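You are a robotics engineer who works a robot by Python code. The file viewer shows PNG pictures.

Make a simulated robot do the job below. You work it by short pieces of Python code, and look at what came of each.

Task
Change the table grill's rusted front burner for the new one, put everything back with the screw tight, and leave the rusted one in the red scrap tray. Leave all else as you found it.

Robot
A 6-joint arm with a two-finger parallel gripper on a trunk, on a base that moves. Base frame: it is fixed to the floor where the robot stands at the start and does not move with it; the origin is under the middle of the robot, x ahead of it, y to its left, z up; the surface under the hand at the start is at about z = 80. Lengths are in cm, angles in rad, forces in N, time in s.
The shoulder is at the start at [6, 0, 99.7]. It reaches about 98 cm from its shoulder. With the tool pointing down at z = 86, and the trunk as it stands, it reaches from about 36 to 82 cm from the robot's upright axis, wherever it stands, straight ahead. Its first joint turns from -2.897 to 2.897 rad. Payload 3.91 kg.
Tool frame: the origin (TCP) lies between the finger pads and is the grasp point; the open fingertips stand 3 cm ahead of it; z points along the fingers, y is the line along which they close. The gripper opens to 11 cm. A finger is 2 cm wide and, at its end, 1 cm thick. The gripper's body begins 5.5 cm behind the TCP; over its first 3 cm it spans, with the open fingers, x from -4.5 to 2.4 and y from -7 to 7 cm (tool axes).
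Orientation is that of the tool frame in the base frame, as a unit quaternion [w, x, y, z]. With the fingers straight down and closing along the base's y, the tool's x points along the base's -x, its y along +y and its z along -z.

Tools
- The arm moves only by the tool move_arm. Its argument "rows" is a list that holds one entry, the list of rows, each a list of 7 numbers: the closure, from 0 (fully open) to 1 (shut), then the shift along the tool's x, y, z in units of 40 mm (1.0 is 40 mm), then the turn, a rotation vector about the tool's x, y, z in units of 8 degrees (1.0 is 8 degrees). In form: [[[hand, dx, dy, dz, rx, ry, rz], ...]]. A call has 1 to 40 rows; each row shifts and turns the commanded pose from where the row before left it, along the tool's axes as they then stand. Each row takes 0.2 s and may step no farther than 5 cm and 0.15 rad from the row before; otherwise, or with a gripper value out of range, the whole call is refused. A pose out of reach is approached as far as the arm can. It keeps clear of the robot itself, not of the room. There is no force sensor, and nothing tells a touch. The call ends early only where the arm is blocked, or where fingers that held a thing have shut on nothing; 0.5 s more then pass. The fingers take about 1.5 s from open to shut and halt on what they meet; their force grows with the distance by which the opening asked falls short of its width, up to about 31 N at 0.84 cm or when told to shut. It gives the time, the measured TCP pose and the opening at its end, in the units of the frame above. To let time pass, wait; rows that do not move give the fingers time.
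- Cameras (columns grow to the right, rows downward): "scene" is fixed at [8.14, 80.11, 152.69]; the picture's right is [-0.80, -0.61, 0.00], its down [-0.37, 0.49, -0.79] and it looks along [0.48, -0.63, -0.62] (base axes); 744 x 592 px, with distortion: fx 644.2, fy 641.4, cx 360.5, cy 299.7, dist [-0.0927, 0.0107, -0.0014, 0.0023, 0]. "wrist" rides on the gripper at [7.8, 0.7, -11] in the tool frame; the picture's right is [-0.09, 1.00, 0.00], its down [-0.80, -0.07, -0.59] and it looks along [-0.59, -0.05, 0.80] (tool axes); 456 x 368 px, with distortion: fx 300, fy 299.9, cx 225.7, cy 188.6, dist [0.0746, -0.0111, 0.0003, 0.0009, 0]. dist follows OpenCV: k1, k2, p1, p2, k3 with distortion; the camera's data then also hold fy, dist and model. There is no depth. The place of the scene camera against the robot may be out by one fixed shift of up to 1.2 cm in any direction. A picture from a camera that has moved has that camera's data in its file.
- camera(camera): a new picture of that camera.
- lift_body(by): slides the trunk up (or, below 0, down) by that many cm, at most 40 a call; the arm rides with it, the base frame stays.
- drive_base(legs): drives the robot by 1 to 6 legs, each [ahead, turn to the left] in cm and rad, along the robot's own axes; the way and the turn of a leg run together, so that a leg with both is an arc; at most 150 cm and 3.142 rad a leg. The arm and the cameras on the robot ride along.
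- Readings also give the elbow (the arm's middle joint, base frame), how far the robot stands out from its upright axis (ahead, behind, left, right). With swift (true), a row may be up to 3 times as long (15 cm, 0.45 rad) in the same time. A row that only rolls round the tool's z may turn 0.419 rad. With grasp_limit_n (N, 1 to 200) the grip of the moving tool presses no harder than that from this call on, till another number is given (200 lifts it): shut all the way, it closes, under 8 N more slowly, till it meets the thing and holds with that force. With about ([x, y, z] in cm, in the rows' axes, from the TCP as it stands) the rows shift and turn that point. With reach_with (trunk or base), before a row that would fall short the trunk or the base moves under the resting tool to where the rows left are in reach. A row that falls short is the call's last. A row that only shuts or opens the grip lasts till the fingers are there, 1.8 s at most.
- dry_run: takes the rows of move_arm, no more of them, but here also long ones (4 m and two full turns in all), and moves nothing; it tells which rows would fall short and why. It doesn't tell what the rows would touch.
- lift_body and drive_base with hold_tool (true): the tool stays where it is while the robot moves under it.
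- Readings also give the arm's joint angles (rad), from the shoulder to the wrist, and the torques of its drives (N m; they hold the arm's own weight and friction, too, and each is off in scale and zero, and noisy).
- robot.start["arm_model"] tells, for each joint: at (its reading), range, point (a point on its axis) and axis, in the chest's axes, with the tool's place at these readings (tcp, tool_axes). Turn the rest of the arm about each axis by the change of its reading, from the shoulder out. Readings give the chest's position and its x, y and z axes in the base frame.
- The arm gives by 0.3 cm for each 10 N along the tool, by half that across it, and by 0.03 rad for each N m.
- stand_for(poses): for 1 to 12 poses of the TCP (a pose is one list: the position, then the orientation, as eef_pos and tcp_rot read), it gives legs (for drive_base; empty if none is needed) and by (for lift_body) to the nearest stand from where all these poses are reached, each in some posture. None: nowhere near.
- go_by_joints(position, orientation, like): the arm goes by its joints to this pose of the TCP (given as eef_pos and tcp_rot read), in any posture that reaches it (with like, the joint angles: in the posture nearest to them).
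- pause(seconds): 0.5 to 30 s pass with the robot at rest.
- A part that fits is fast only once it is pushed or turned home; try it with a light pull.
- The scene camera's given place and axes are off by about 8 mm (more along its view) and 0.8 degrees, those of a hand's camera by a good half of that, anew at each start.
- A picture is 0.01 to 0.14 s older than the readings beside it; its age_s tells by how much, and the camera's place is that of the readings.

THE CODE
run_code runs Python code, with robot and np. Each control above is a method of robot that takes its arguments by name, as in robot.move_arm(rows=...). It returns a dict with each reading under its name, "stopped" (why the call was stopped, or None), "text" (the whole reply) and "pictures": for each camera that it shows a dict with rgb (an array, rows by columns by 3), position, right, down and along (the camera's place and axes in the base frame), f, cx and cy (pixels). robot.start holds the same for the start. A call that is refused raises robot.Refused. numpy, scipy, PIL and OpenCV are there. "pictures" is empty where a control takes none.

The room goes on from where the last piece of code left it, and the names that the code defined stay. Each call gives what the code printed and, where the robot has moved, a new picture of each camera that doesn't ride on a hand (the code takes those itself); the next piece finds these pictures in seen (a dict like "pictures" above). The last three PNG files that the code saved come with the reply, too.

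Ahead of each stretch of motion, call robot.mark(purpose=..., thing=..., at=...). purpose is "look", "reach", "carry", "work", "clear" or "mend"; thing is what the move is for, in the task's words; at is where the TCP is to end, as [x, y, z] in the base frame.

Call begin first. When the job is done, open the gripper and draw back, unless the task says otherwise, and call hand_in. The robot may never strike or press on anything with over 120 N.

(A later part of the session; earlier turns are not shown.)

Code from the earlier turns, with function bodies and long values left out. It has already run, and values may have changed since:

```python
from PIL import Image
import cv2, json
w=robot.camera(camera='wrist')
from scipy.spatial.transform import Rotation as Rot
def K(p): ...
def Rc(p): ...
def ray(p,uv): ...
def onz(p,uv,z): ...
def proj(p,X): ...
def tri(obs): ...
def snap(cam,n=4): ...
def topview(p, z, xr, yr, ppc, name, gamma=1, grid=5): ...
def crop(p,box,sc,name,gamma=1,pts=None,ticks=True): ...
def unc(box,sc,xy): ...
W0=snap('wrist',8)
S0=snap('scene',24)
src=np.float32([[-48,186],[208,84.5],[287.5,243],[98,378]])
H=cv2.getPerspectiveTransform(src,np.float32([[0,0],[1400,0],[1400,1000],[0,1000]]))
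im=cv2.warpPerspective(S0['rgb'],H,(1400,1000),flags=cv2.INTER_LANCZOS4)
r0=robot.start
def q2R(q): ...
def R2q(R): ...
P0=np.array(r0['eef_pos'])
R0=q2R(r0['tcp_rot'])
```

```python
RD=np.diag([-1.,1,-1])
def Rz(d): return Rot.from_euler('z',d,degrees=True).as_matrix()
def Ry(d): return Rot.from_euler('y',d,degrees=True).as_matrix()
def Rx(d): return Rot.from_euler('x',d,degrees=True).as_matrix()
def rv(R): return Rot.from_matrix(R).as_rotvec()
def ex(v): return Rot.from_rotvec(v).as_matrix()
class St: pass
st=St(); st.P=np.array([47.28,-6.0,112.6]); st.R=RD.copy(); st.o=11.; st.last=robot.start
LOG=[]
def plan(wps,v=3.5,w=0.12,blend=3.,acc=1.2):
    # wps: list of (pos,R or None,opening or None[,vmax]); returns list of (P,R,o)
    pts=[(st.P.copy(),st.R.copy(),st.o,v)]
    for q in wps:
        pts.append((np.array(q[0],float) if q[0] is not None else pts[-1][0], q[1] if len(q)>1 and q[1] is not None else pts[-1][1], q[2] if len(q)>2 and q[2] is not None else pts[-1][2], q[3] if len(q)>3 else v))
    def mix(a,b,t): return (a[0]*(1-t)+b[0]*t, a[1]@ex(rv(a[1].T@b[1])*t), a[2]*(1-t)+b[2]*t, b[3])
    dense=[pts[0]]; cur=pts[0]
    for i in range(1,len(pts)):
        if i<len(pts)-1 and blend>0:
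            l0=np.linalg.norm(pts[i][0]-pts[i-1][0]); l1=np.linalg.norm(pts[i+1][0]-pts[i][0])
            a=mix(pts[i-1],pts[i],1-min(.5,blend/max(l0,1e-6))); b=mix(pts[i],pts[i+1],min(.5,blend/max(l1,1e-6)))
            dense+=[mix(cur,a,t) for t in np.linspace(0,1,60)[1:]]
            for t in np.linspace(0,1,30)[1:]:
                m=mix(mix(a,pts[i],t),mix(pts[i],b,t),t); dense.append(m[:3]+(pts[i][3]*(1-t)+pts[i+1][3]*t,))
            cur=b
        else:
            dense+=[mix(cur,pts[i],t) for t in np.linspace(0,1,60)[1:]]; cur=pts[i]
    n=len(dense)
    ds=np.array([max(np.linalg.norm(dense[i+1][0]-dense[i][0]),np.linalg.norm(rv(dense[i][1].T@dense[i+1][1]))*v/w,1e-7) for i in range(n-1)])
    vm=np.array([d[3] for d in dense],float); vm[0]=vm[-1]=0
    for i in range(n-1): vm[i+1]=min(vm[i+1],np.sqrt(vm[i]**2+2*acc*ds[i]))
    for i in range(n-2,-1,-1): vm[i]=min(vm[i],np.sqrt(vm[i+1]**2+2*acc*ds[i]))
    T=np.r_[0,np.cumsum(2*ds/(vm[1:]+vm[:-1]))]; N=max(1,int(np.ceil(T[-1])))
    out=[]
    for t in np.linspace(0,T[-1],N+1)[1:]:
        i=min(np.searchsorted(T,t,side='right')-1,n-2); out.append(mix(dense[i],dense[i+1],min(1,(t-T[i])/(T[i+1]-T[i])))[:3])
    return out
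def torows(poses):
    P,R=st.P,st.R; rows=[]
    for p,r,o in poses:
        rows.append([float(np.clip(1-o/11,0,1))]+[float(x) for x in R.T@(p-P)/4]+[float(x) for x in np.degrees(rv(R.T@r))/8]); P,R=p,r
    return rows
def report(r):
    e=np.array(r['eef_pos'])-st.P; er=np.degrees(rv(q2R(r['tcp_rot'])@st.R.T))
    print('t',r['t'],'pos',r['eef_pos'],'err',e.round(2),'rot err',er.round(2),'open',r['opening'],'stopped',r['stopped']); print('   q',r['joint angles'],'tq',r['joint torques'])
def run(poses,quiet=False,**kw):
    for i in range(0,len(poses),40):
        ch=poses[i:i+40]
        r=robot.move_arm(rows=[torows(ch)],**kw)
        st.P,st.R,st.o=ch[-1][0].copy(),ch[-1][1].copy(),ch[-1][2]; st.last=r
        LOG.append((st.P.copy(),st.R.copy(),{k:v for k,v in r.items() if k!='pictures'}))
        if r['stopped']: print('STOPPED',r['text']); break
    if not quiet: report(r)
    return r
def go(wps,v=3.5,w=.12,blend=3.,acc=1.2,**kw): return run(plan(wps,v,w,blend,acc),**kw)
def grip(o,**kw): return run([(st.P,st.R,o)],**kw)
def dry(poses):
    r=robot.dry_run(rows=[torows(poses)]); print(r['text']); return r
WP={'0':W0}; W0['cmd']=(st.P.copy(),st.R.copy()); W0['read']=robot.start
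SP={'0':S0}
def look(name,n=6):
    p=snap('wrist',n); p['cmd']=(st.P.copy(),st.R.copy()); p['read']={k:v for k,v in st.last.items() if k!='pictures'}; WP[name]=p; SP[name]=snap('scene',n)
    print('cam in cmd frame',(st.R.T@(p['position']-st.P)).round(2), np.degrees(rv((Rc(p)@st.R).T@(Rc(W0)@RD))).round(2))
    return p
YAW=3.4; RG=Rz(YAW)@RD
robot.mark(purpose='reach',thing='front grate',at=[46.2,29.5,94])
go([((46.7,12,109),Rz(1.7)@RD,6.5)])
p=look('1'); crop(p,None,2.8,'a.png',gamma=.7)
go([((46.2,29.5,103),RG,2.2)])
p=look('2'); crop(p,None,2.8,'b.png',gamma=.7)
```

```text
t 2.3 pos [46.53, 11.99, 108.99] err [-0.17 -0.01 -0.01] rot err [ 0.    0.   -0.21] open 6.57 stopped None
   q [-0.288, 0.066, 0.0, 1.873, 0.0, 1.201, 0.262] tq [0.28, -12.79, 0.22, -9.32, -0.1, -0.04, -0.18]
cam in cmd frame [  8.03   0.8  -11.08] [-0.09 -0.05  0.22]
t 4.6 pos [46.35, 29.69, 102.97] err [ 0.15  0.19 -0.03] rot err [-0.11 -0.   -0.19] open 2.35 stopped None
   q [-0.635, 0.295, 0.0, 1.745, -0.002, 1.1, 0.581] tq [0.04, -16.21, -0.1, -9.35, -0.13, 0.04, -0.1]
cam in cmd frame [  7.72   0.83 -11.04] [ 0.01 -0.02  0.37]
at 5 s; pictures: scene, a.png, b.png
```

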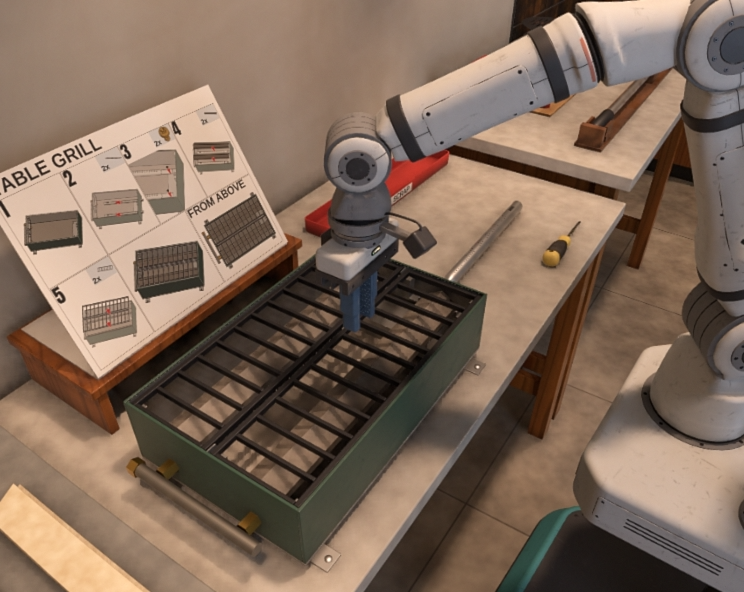

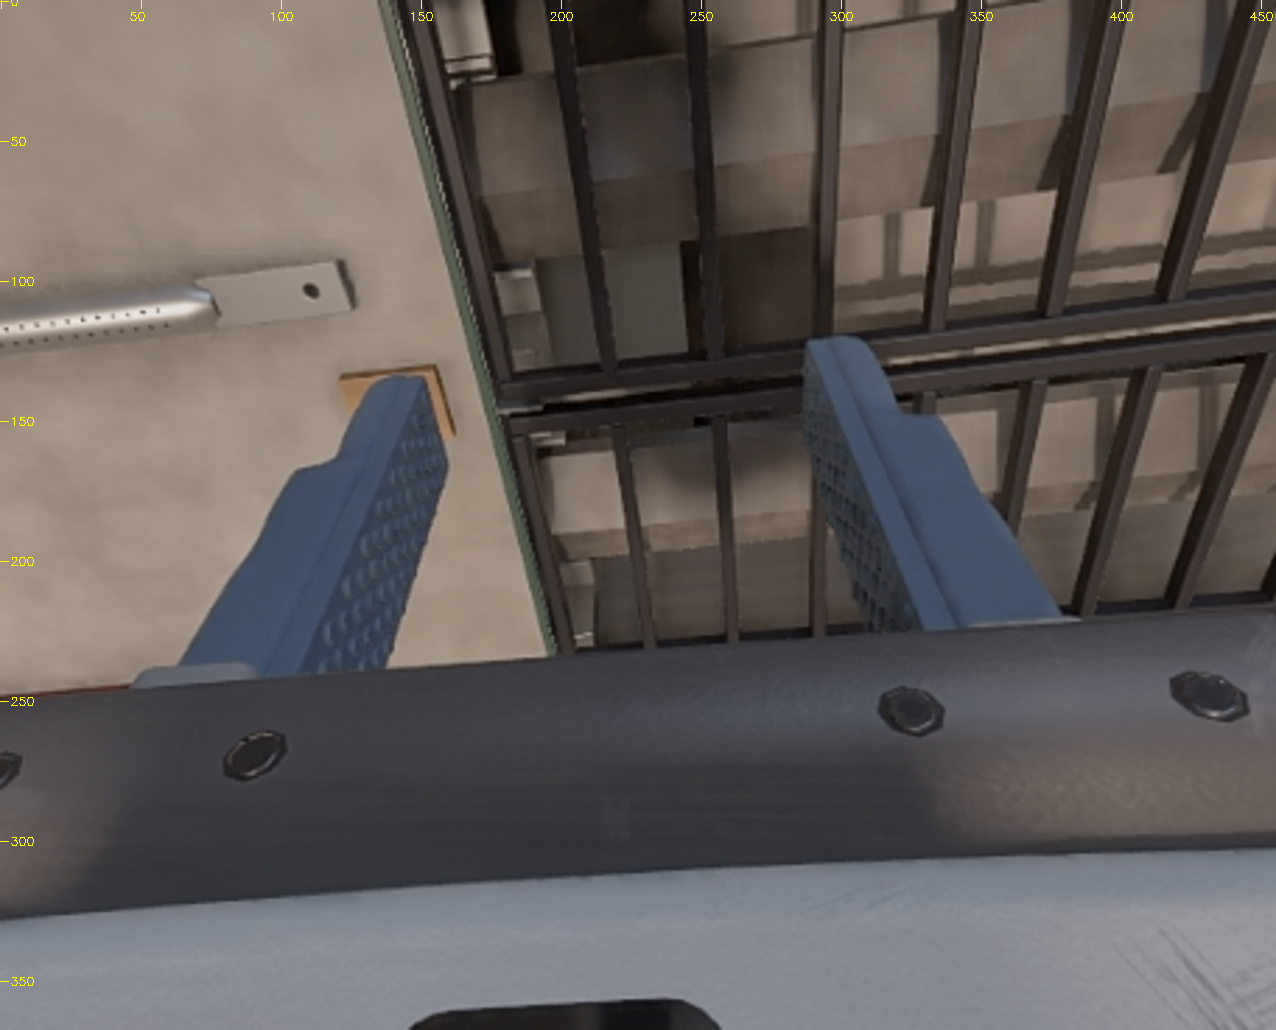

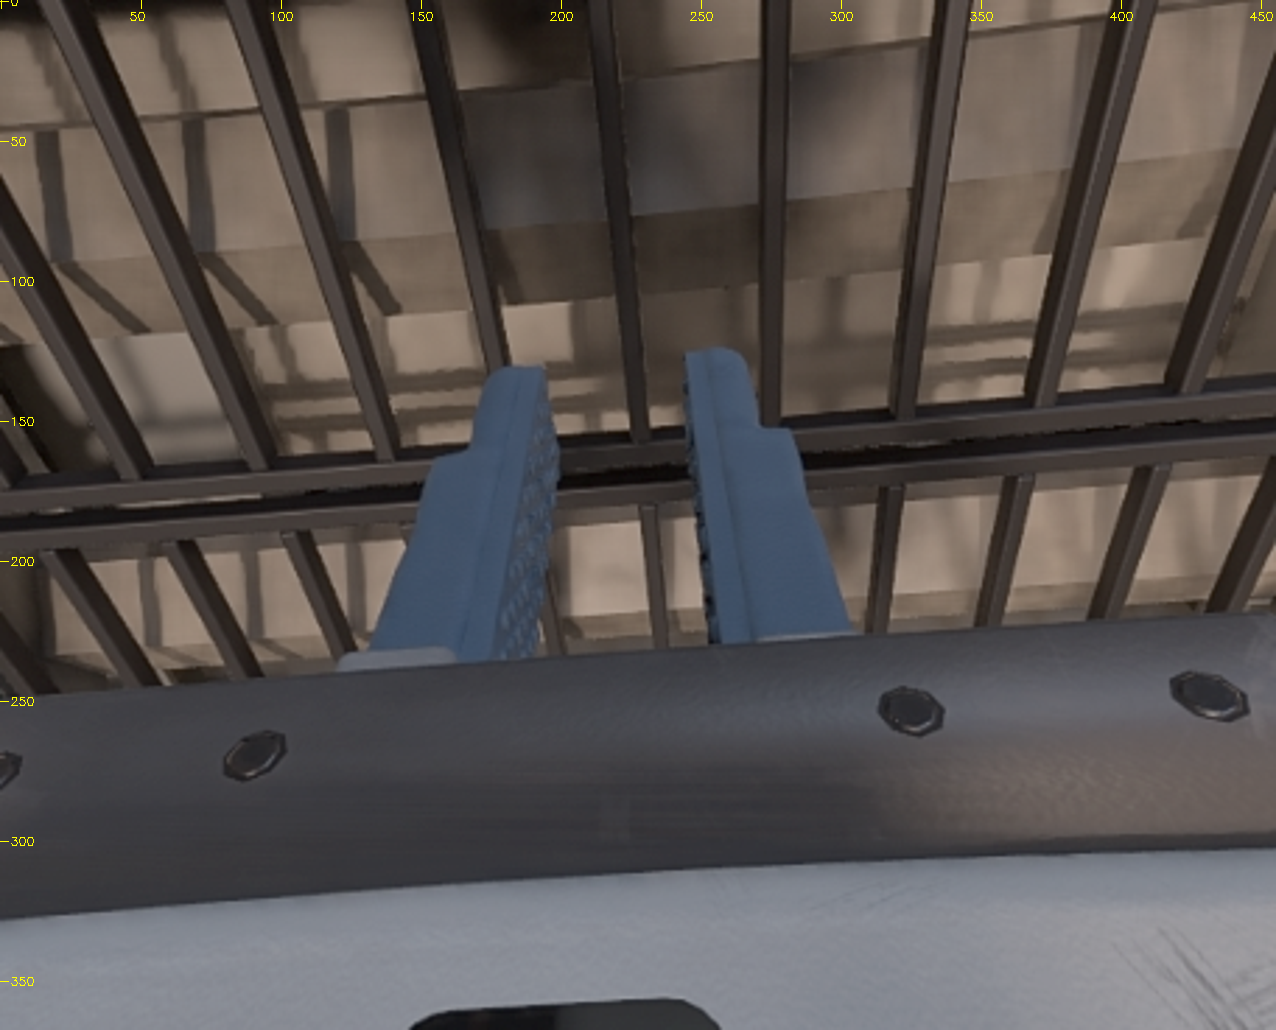

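```python
AM=robot.start['arm_model']
def fk(r):
    q=np.array(r['joint angles'])-np.array(AM['at']); R=np.eye(3); t=np.zeros(3)
    for i in range(7):
        a=np.array(AM['axis'][i]); 
        if np.linalg.norm(a)<.5: continue
        Ri=ex(a/np.linalg.norm(a)*q[i]); p=np.array(AM['point'][i]); t=t+R@(p-Ri@p); R=R@Ri
    P=R@np.array(AM['tcp'])+t; Rt=R@np.array(AM['tool_axes']).T
    C=np.array(r['chest axes']).T
    return C@P+np.array(r['chest position']), C@Rt
for k,p in WP.items():
    r=p['read']; P,R=fk(r); Pr=np.array(r['eef_pos']);Rr=q2R(r['tcp_rot'])
    print(k,'cmd',p['cmd'][0],'fk',P,'read',Pr,'chest',r['chest position'],r['robot x, y, heading'])
    print('   cam in fk',R.T@(p['position']-P),np.degrees(rv((Rc(p)@R).T@(Rc(W0)@RD))),' in read',Rr.T@(p['position']-Pr),np.degrees(rv((Rc(p)@Rr).T@(Rc(W0)@RD))))
print([robot.camera(camera='wrist')['pictures']['wrist']['position'] for i in range(3)])
crop(WP['1'],(130,100,310,190),7,'a.png',gamma=.6)
crop(WP['2'],(0,110,270,220),5,'b.png',gamma=.6)
crop(WP['0'],(320,60,456,160),9,'c.png',gamma=.6)
```

```text
0 cmd [ 47.28  -6.   112.6 ] fk [ 47.362  -5.947 112.524] read [ 47.19  -5.98 112.47] chest [0.07, 0.0, 99.65] [-0.06, 0.02, 0.001]
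   cam in fk [  7.886   0.577 -11.17 ] [-0.005  0.028  0.006]  in read [  7.698   0.632 -11.234] [ 0.115  0.115 -0.   ]
1 cmd [ 46.7  12.  109. ] fk [ 46.624  12.02  109.038] read [ 46.53  11.99 108.99] chest [0.06, 0.0, 99.65] [-0.06, 0.02, 0.001]
   cam in fk [  7.94    0.752 -11.054] [-0.069  0.038  0.02 ]  in read [  7.863   0.775 -11.09 ] [-0.091 -0.05   0.014]
2 cmd [ 46.2  29.5 103. ] fk [ 46.321  29.621 102.975] read [ 46.35  29.69 102.97] chest [0.07, 0.0, 99.65] [-0.06, 0.02, 0.001]
   cam in fk [  7.831   0.675 -11.083] [-0.03   0.11   0.123]  in read [  7.888   0.6   -11.071] [-0.105 -0.021  0.179]
[array([ 38.44,  29.87, 114.04]), array([ 38.44,  29.87, 114.04]), array([ 38.44,  29.87, 114.04])]
at 5 s; pictures: a.png, b.png, c.png
```

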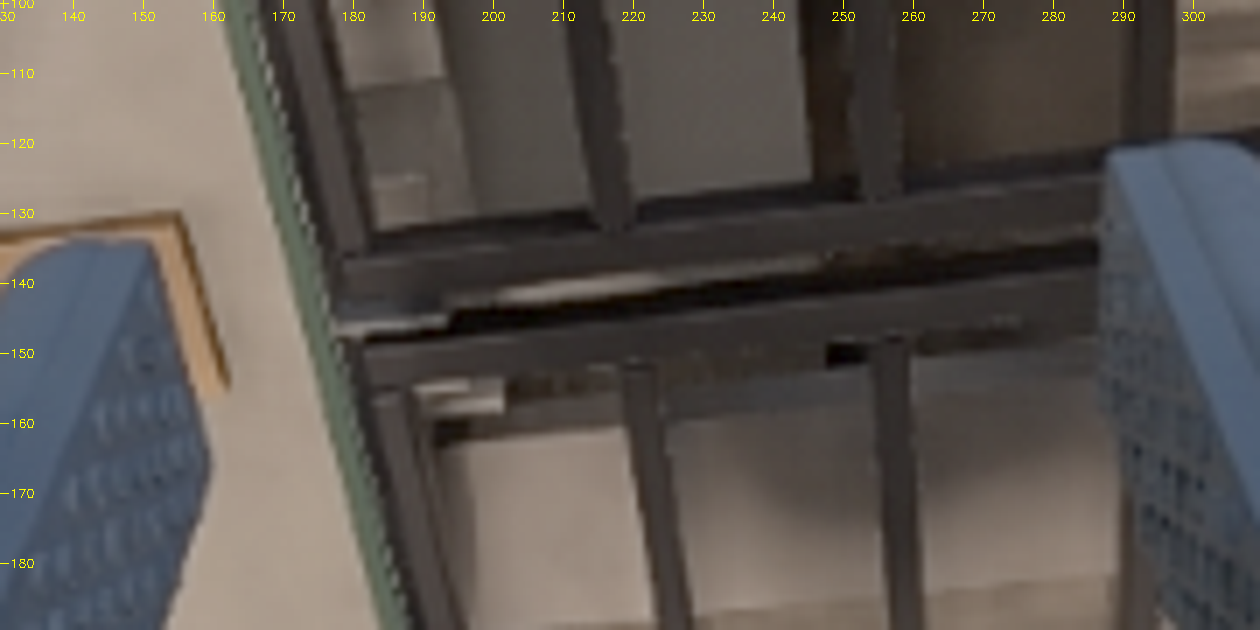

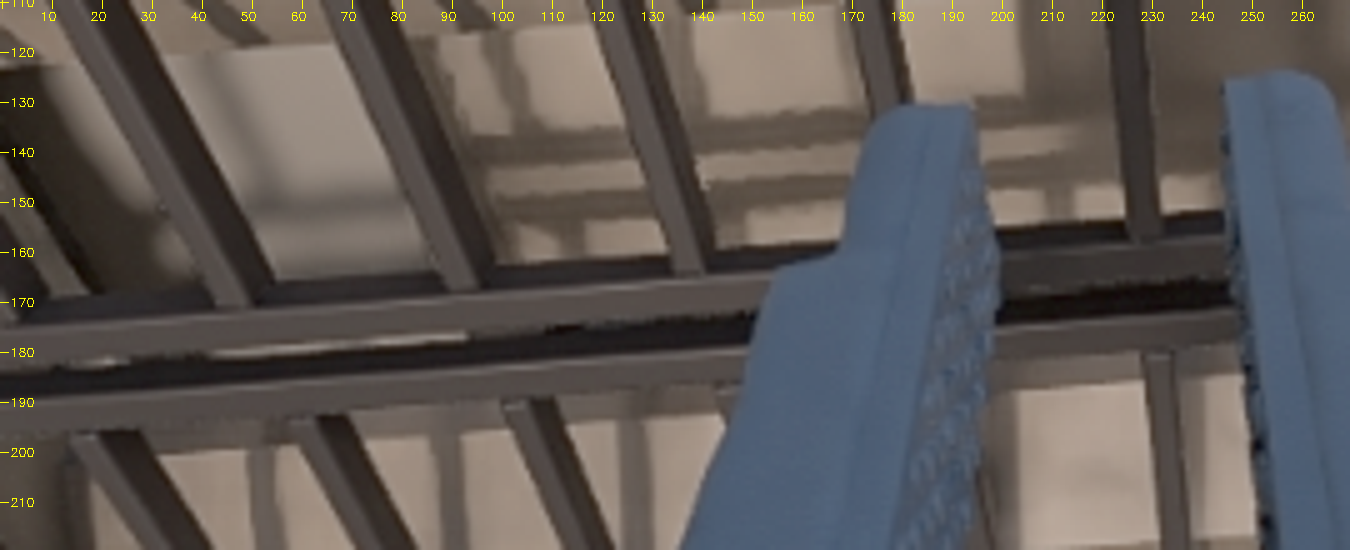

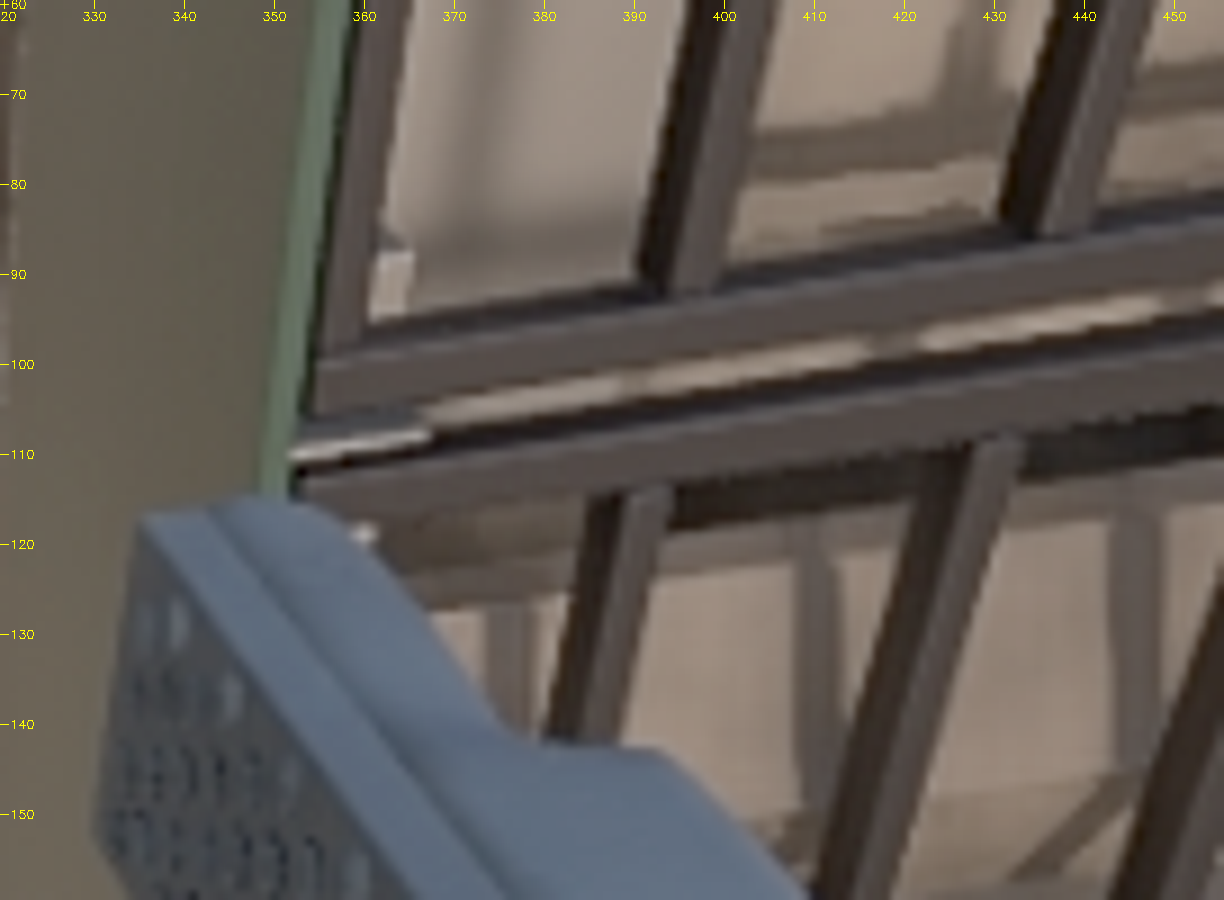

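```python
from scipy.optimize import least_squares
MC0=np.array([7.83,0.68,-11.08]); MR0=Rot.from_matrix((Rc(W0)@RD).T).as_matrix()  # cam axes (cols) in tool
def toolpose(p):
    if 'tool' in p: return p['tool']
    p['raw']=(np.array(p['position']),Rot.from_matrix(Rc(p).T).as_matrix())
    r=p['read']; P1,R1=fk(r); P2=np.array(r['eef_pos']);R2=q2R(r['tcp_rot'])
    R3=p['raw'][1]@MR0.T; P3=p['raw'][0]-R3@MC0
    R=Rot.from_matrix(np.array([R1,R2,R3])).mean().as_matrix(); p['tool']=((P1+P2+P3)/3,R); return p['tool']
SC0=np.array([8.14,80.11,152.69]); SR0=Rot.from_matrix(Rc(S0).T).as_matrix()
cal=St(); cal.m=np.zeros(6); cal.s=np.zeros(6)
def setcam(p,C,R): p['position']=C; p['right'],p['down'],p['along']=R.T; return p
def fixw(p,m=None,d=None):
    m=cal.m if m is None else m; d=p.get('d',np.zeros(6)) if d is None else d
    P,R=toolpose(p); P=P+d[:3]; R=ex(d[3:])@R; p['T']=(P,R)
    return setcam(p,P+R@(MC0+m[:3]),R@ex(m[3:])@MR0)
def fixs(p,s=None):
    s=cal.s if s is None else s
    return setcam(p,SC0+s[:3],ex(s[3:])@SR0)
OBS={
'F1':[('0',(396.7,92.2)),('1',(217.7,132.5)),('S',(397.5,283))],
'F2':[('0',(437.7,85.5)),('1',(255.3,128.3)),('2',(46,171)),('S',(384.5,295))],
'F3':[('2',(92.3,167.7)),('S',(371,307.5))],
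'F4':[('2',(137.3,164.3)),('S',(357,321.3))],
'R1':[('0',(391.6,113.6)),('1',(220.5,151.8)),('2',(16.8,196.5)),('S',(384,277.5))],
'R2':[('0',(430.5,108.2)),('1',(256.8,148)),('2',(59.5,193.2)),('S',(371.3,289.6))],
'tabhole':[('0',(248.9,79.7)),('1',(110.7,103.2))],
'rimRR':[('0',(337.5,214)),('S',(335,238))],
'div':[('0',(367.5,108)),('1',(193.3,145.3))],
'blk':[('0',(281.8,105.5)),('1',(155,129.8))],
}
FOBS=[('0',(1,5.5,3),(335,116.6)),('0',(-1,5.5,3),(330,152.5)),('0',(1,-5.5,3),(107.5,137.8)),('0',(-1,-5.5,3),(119.3,169.5)),
('1',(1,3.285,3),(287.8,121)),('1',(1,-3.285,3),(151,134)),('1',(-1,-3.285,3),(159.7,166)),
('2',(1,1.175,3),(244.5,125.2)),('2',(1,-1.175,3),(193.8,130.6))]
SOBS=[('0',(1,-5.5,3),(512,143.8)),('0',(-1,-5.5,3),(501.3,141)),('0',(1,6.3,3),(475.5,170.3)),('0',(-1,6.3,3),(464.6,167))]
def bundle(verbose=True):
    names=list(OBS); views=sorted({v for n in names for v,_ in OBS[n] if v!='S'})
    for v in WP: fixw(WP[v])
    fixs(S0)
    X0=[tri([(S0 if v=='S' else WP[v],uv) for v,uv in OBS[n]])[0] for n in names]
    def res(x,det=False):
        m,s,fo=x[:6],x[6:12],x[12:15]; D=x[15:15+6*len(views)].reshape(-1,6); X=x[15+6*len(views):].reshape(-1,3)
        for v in {f[0] for f in FOBS}|{f[0] for f in SOBS}: fixw(WP[v],m)
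        for v,d in zip(views,D): fixw(WP[v],m,d)
        fixs(S0,s); r=[]
        for n,Xi in zip(names,X):
            e=[(proj(S0 if v=='S' else WP[v],Xi)-uv) for v,uv in OBS[n]]; r+=[q/.6 for q in e]
            if det: print(n,Xi.round(2),np.linalg.norm(e,axis=1).round(1))
        for v,t,uv in FOBS:
            P,R=WP[v]['T']; t=np.array(t,float); t=t+np.array([np.sign(t[0])*fo[0],np.sign(t[1])*fo[1],fo[2]]); r.append((proj(WP[v],P+R@t)-uv)/.6)
            if det: print('f',v,(r[-1]*.6).round(1),end=';')
        for v,t,uv in SOBS:
            P,R=WP[v]['T']; r.append((proj(S0,P+R@np.array(t))-uv)/.8)
        r+=[m[:3]/.45,m[3:]/.008,s[:3]/.8,s[3:]/.014,fo/np.array([.05,.1,.05]),(D[:,:3]/.05).ravel(),(D[:,3:]/.0012).ravel()]
        return np.concatenate(r)
    x=np.r_[cal.m,cal.s,np.zeros(3),np.zeros(6*len(views)),np.ravel(X0)]
    so=least_squares(res,x,loss='soft_l1',f_scale=2,x_scale='jac'); x=so.x; res(x,verbose)
    cal.m,cal.s=x[:6].copy(),x[6:12].copy(); sd=np.sqrt(np.diag(np.linalg.inv(so.jac.T@so.jac)))
    for i,v in enumerate(views): WP[v]['d']=x[15+6*i:21+6*i].copy()
    for v in WP: fixw(WP[v])
    for v in SP: fixs(SP[v])
    print('\nm',x[:3],np.degrees(x[3:6]),'sd',sd[:3],np.degrees(sd[3:6]));print('s',x[6:9],np.degrees(x[9:12]),'fo',x[12:15],'cost',so.cost)
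    return dict(zip(names,x[15+6*len(views):].reshape(-1,3)))
PT=bundle()
topview(WP['2'],PT['F2'][2],(35,70),(5,55),24,'a.png',gamma=.6)
topview(S0,PT['F2'][2],(35,70),(5,55),24,'b.png',gamma=.6)
```

```text
F1 [52.4  11.17 92.54] [0.2 0.5 0.5]
F2 [52.19 14.88 92.55] [0.2 0.7 0.3 0.4]
F3 [52.04 18.63 92.49] [0. 0.]
F4 [51.92 22.31 92.34] [0.2 0.4]
R1 [54.76 11.29 92.42] [0.5 0.5 0.3 1. ]
R2 [54.56 15.02 92.45] [0.1 0.3 0.1 0.5]
tabhole [52.93 -3.01 81.32] [0.4 0.3]
rimRR [68.09  7.26 92.95] [0.2 0.3]
div [53.67  8.58 92.62] [0.2 0.2]
blk [57.36  1.65 80.5 ] [0.3 0.3]
f 0 [-0.1  0.1];f 0 [ 0.1 -0.6];f 0 [-0.2 -0.3];f 0 [0.1 0.2];f 1 [0.  0.4];f 1 [ 0.3 -0.2];f 1 [0.5 0.4];f 2 [-0.1  0.3];f 2 [-0.5 -0.4];
m [-0.442  0.238  0.379] [-0.217 -0.263  0.549] sd [0.093 0.08  0.104] [0.247 0.354 0.161]
s [-0.264 -0.445  0.146] [ 0.04  -0.169 -0.356] fo [-0.036  0.094 -0.003] cost 12.183090531093121
at 5 s; pictures: a.png, b.png
```

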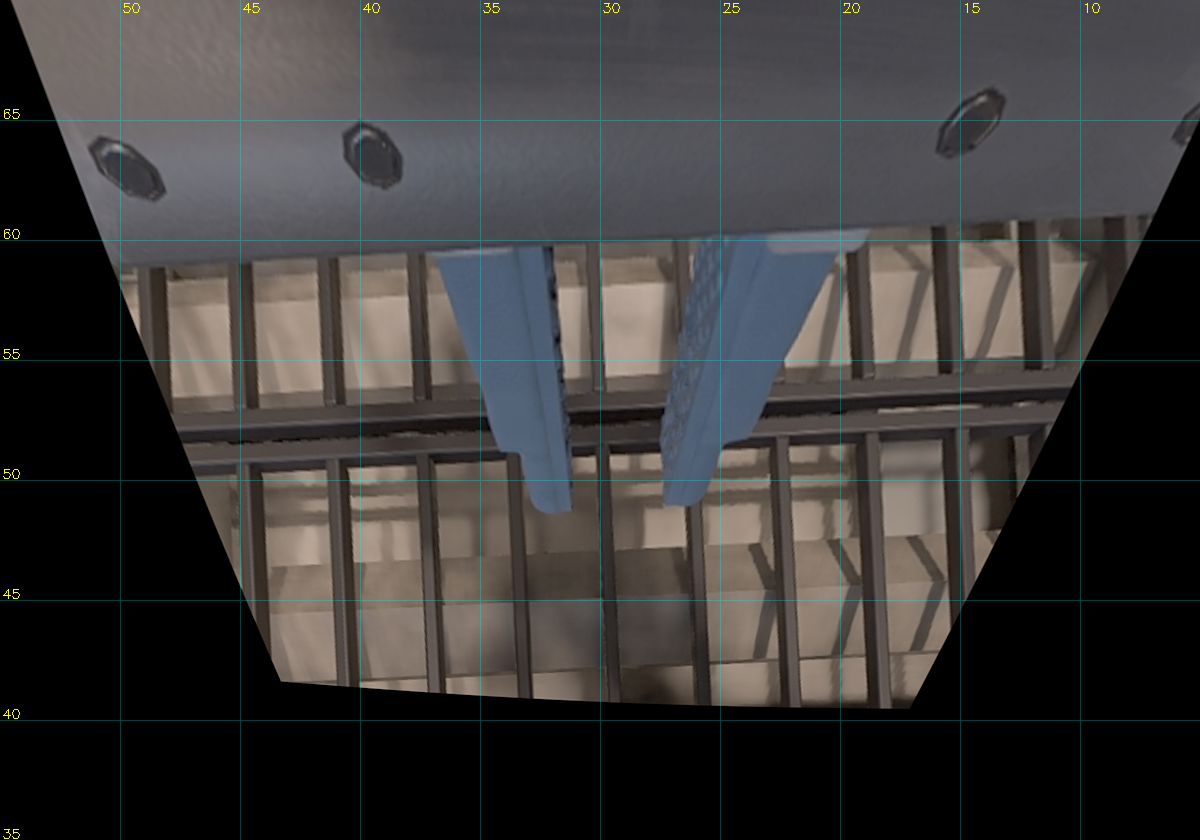

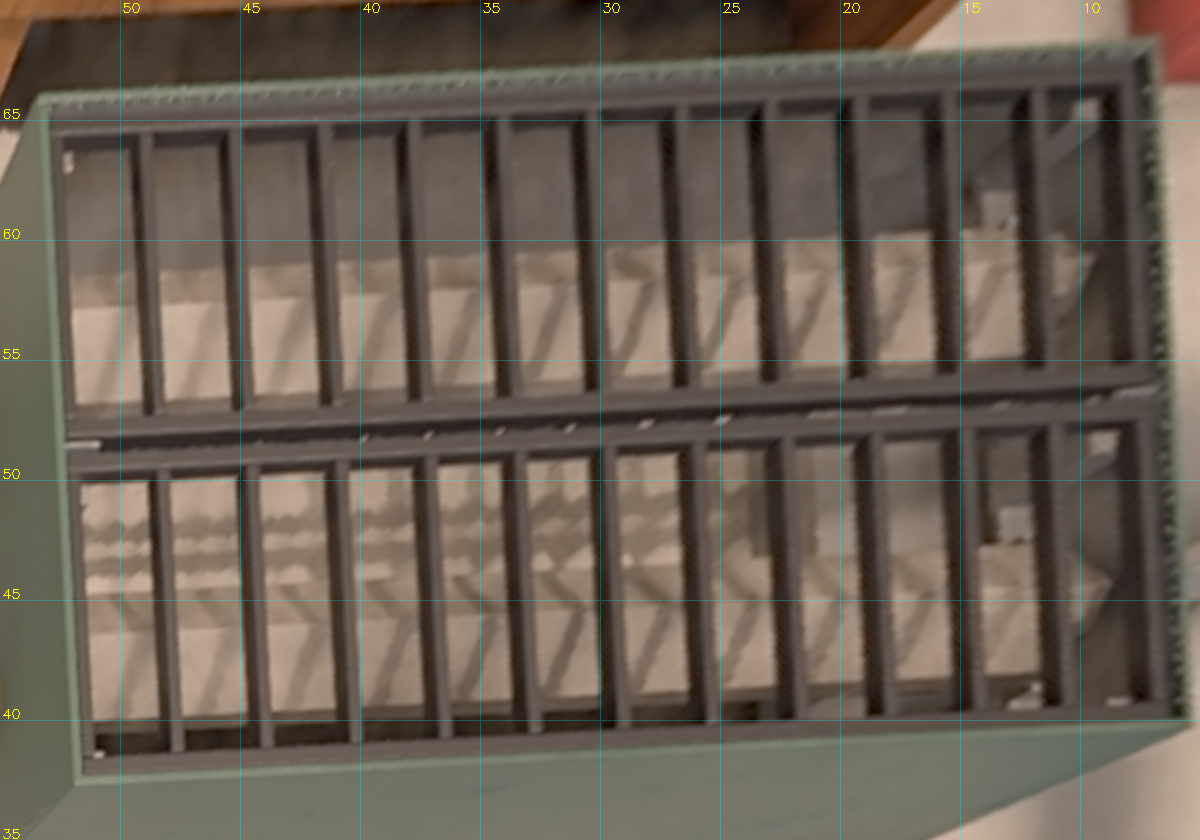

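```python
YAW=3.0; RG=Rz(YAW)@RD
G_GRATE=np.array([45.5,29.45,94.65])
robot.mark(purpose='reach',thing='front grate',at=list(G_GRATE))
go([(G_GRATE+(-.05,-.05,0),Rz(3.2)@RD,2.2)],v=2.5,acc=.8)
p=look('3'); crop(p,None,2.8,'a.png',gamma=.7)
grip(0)
p=look('3g')
robot.mark(purpose='carry',thing='front grate',at=[45.5,29.45,99.5])
go([(st.P+(0,0,4.5),None,0)],v=1.5,acc=.5)
p=look('4'); crop(p,None,2.8,'b.png',gamma=.7)
```

```text
t 6.4 pos [45.52, 29.54, 94.46] err [ 0.07  0.14 -0.19] rot err [-0.11 -0.    0.01] open 2.35 stopped None
   q [-0.642, 0.375, 0.0, 1.88, -0.002, 0.888, 0.59] tq [0.52, -18.22, 0.36, -8.61, -0.18, 0.04, -0.1]
cam in cmd frame [  7.85   0.74 -10.99] [ 0.38  0.31 -0.37]
t 7.1 pos [45.53, 29.59, 94.44] err [ 0.08  0.19 -0.21] rot err [-0.11 -0.    0.01] open 0.6 stopped None
   q [-0.642, 0.377, 0.0, 1.878, -0.002, 0.887, 0.59] tq [0.38, -18.18, 0.79, -7.65, -0.4, 0.21, -0.08]
cam in cmd frame [  7.84   0.79 -10.97] [ 0.34  0.3  -0.32]
t 9.5 pos [45.5, 29.49, 98.96] err [ 0.05  0.09 -0.19] rot err [-0.11 -0.    0.01] open 0.6 stopped None
   q [-0.641, 0.318, 0.0, 1.827, -0.002, 0.997, 0.588] tq [0.58, -23.32, 0.55, -12.58, -0.24, 0.03, -0.12]
cam in cmd frame [  7.78   0.68 -10.85] [ 0.29  0.4  -0.39]
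at 10 s; pictures: scene, a.png, b.png
```

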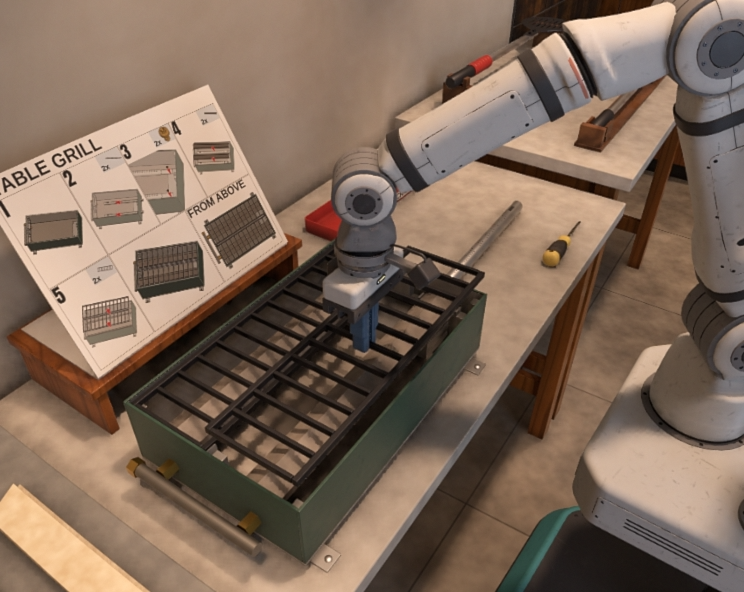

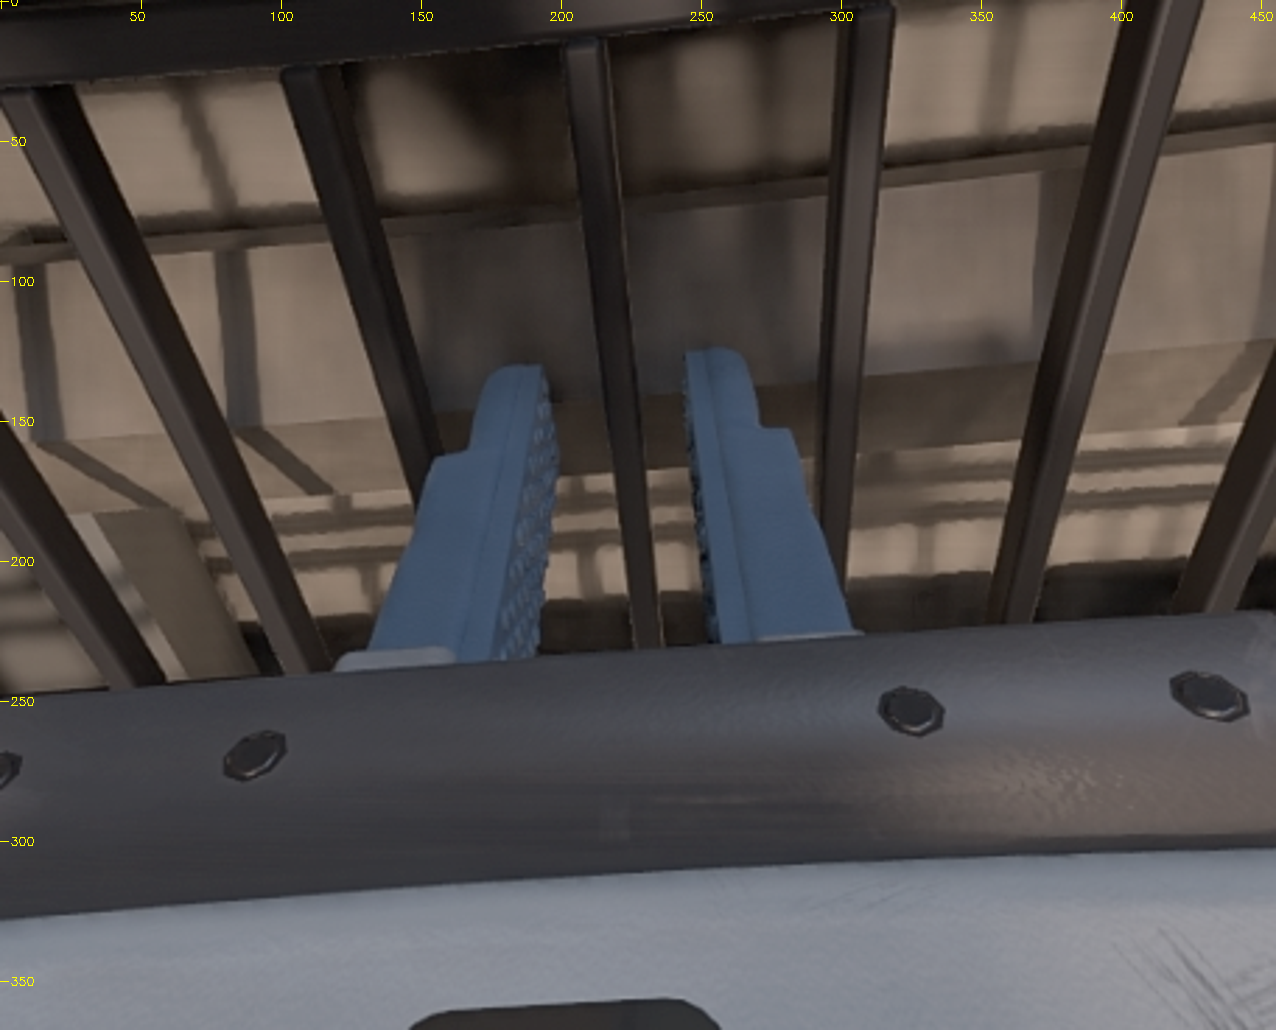

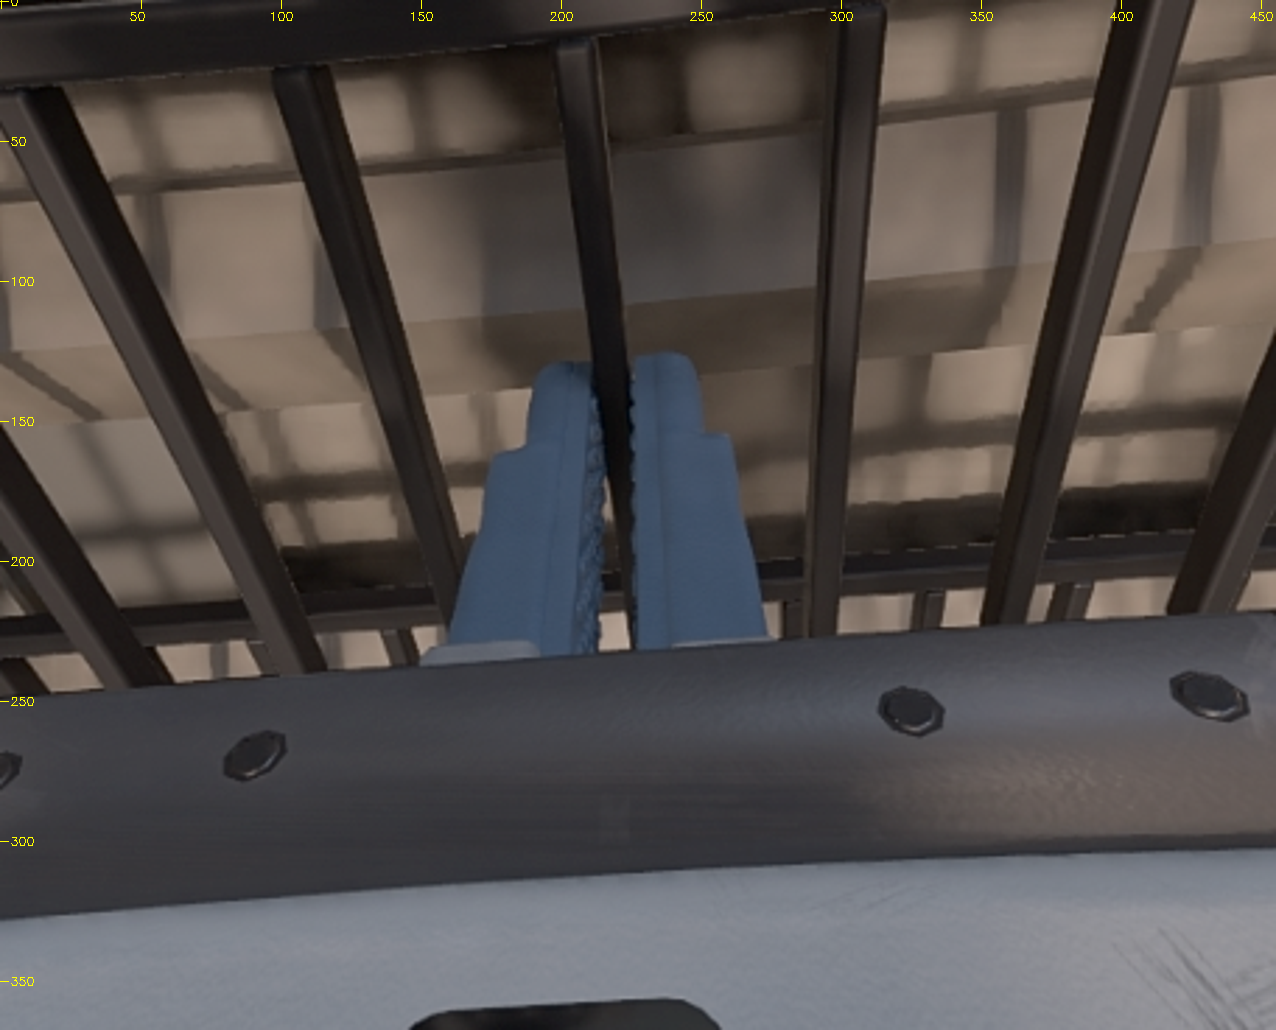

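```python
def sync():
    r=st.last; P1,R1=fk(r); P2=np.array(r['eef_pos']);R2=q2R(r['tcp_rot'])
    st.P=(P1+P2)/2; st.R=Rot.from_matrix(np.array([R1,R2])).mean().as_matrix()
def look(name,n=6):
    p=snap('wrist',n); p['cmd']=(st.P.copy(),st.R.copy()); p['read']={k:v for k,v in st.last.items() if k!='pictures'}; WP[name]=fixw(p); SP[name]=fixs(snap('scene',n))
    print(name,'tool',p['T'][0].round(2),'vs cmd',(p['T'][0]-st.P).round(2),np.degrees(rv(p['T'][1]@st.R.T)).round(2))
    return p
for v in WP: fixw(WP[v]); fixs(SP[v])
print(WP['3']['T'][0],WP['3g']['T'][0],WP['4']['T'][0])
robot.mark(purpose='carry',thing='front grate',at=[69,-29,83.2])
go([((66,-22,99.3),None,0),((69,-29,95),None,0),((69,-29,87),None,0)],v=3.5,acc=.7,blend=5)
p=look('5'); crop(p,None,2.8,'a.png',gamma=.7)
topview(SP['5'],80.2,(35,95),(-60,10),16,'b.png')
```

```text
[45.477 29.462 94.518] [45.506 29.517 94.494] [45.487 29.423 98.937]
t 15.7 pos [69.02, -28.88, 86.98] err [ 0.02  0.12 -0.02] rot err [-0.11 -0.    0.01] open 0.6 stopped None
   q [0.429, 0.932, 0.0, 1.094, -0.002, 1.115, -0.482] tq [0.13, -35.91, 0.18, -13.88, -0.29, 0.01, -0.13]
5 tool [ 69.02 -28.87  87.04] vs cmd [0.02 0.13 0.04] [-0.09  0.04 -0.1 ]
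at 16 s; pictures: scene, a.png, b.png
```

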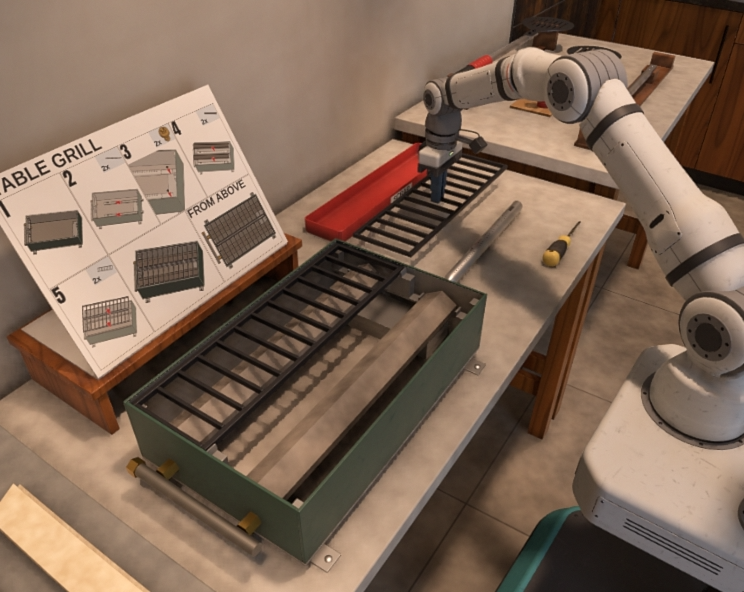

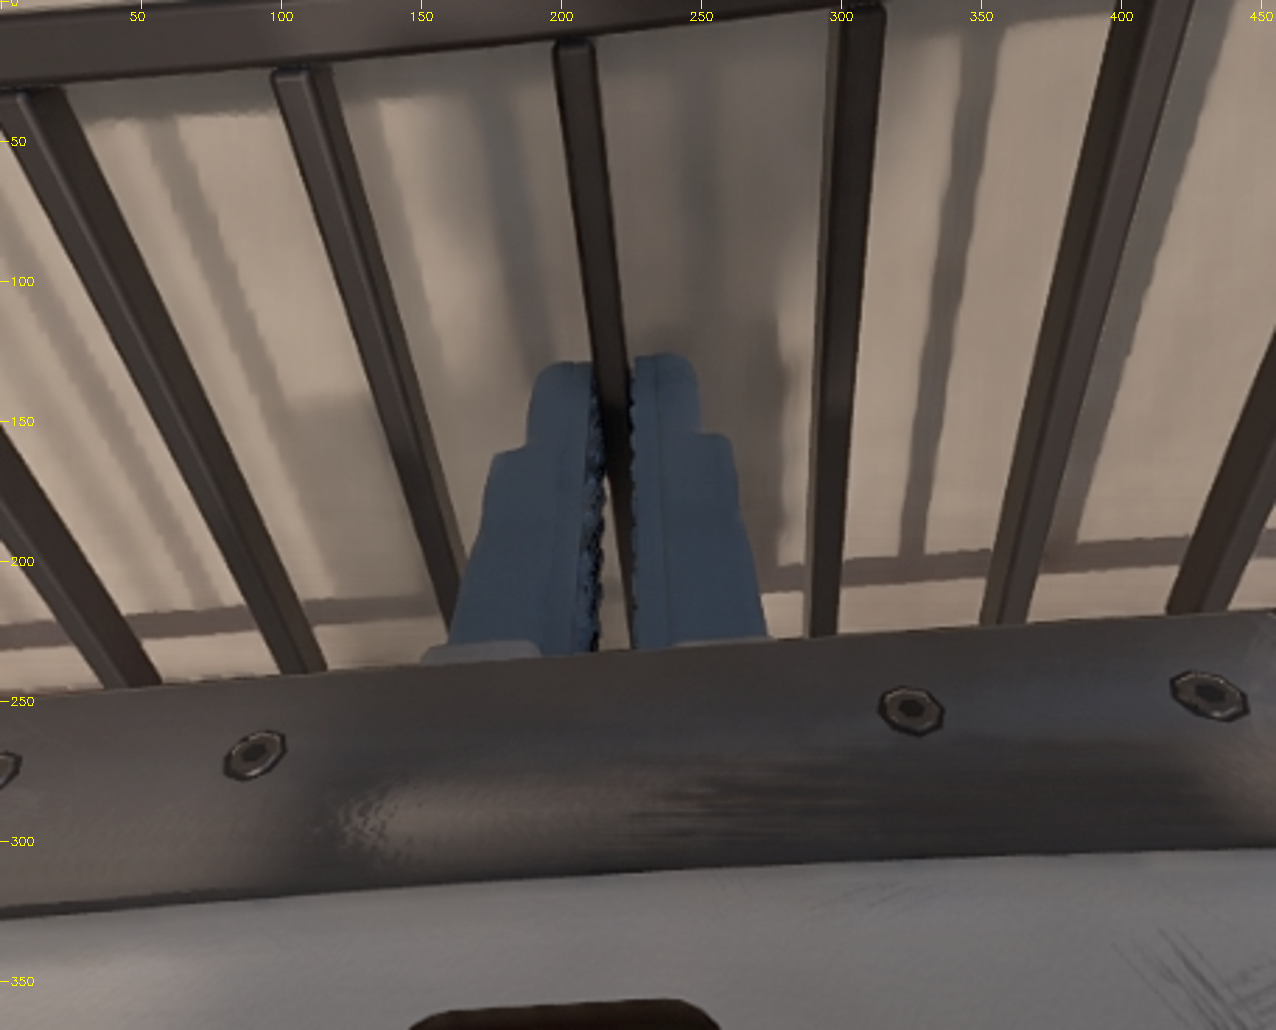

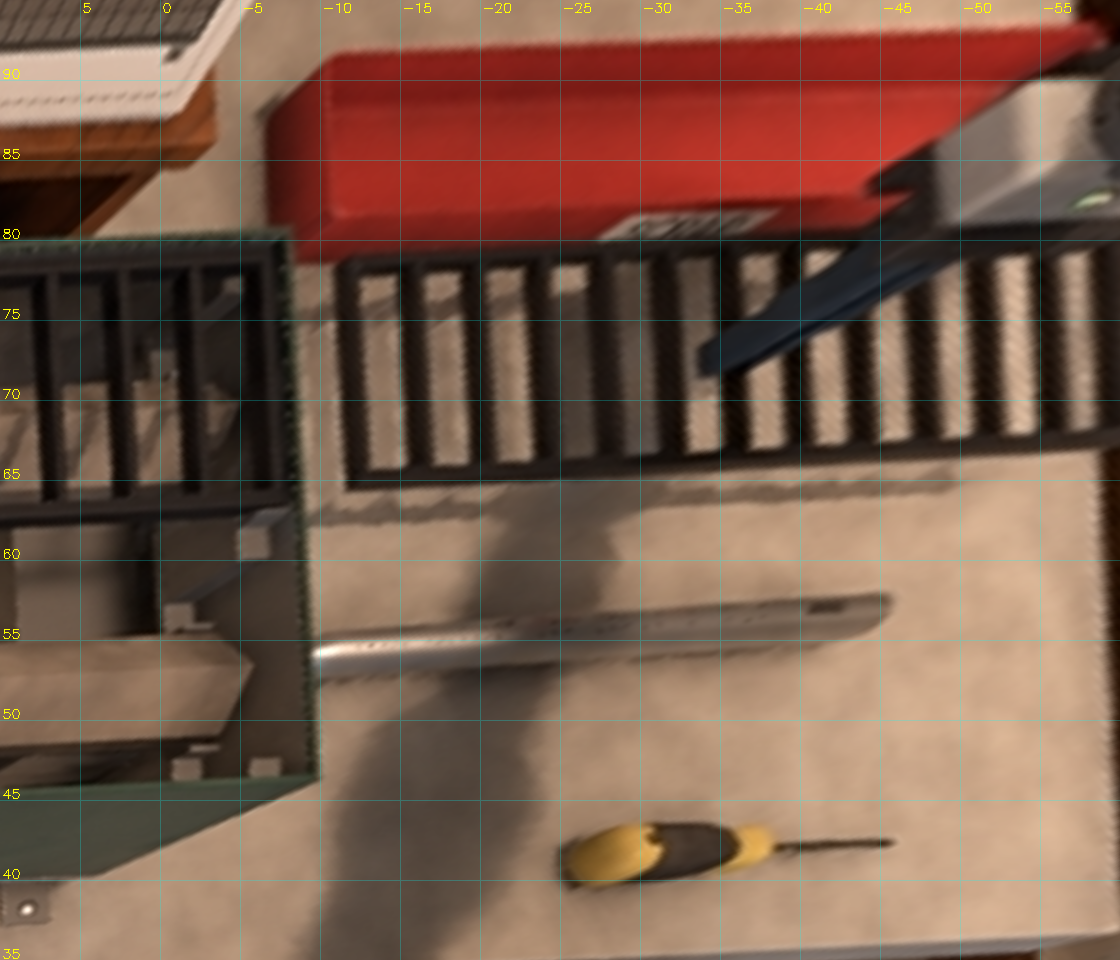

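```python
def rect(p,z,xs,ys):
    Y,X=np.meshgrid(ys,xs); uv=proj(p,np.stack([X,Y,np.full_like(X,z)],-1)).astype(np.float32)
    return cv2.remap(p['rgb'].astype(np.float32).mean(2),uv[...,0],uv[...,1],cv2.INTER_CUBIC)
def sweep(a,b,xr,yr,zs,step=.1,s1=2,s2=12):
    xs=np.arange(*xr,step);ys=np.arange(*yr,step);o=[]
    for z in zs:
        A,B=[rect(p,z,xs,ys) for p in (a,b)]
        A,B=[cv2.GaussianBlur(I,(0,0),s1)-cv2.GaussianBlur(I,(0,0),s2) for I in (A,B)]
        o.append(np.corrcoef(A.ravel(),B.ravel())[0,1])
    i=np.argmax(o); return round(zs[i],2),round(o[i],2)
print(sweep(WP['0'],WP['1'],(66,76),(-22,-13),np.arange(77,83,.1)))
print(sweep(WP['0'],WP['1'],(45,49),(-1,4),np.arange(77,83,.1)))
print(sweep(WP['0'],S0,(66,77),(-25,-12),np.arange(77,83,.1),s1=4,s2=20))
c=onz(S0,(299,512),92.9); print(c)
for z in (79.5,80,80.5,81): print(z,proj(S0,[c[0],c[1],z]))
crop(SP['5'],(190,250,500,520),4.2,'a.png',gamma=.6)
crop(SP['5'],(370,255,490,345),10,'b.png',gamma=.6)
```

```text
(np.float64(81.8), np.float64(0.07))
(np.float64(80.0), np.float64(0.67))
(np.float64(79.9), np.float64(0.95))
[37.102 52.079 92.9  ]
79.5 [306.477 574.549]
80 [306.227 572.482]
80.5 [305.975 570.396]
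81 [305.72  568.292]
at 16 s; pictures: a.png, b.png
```

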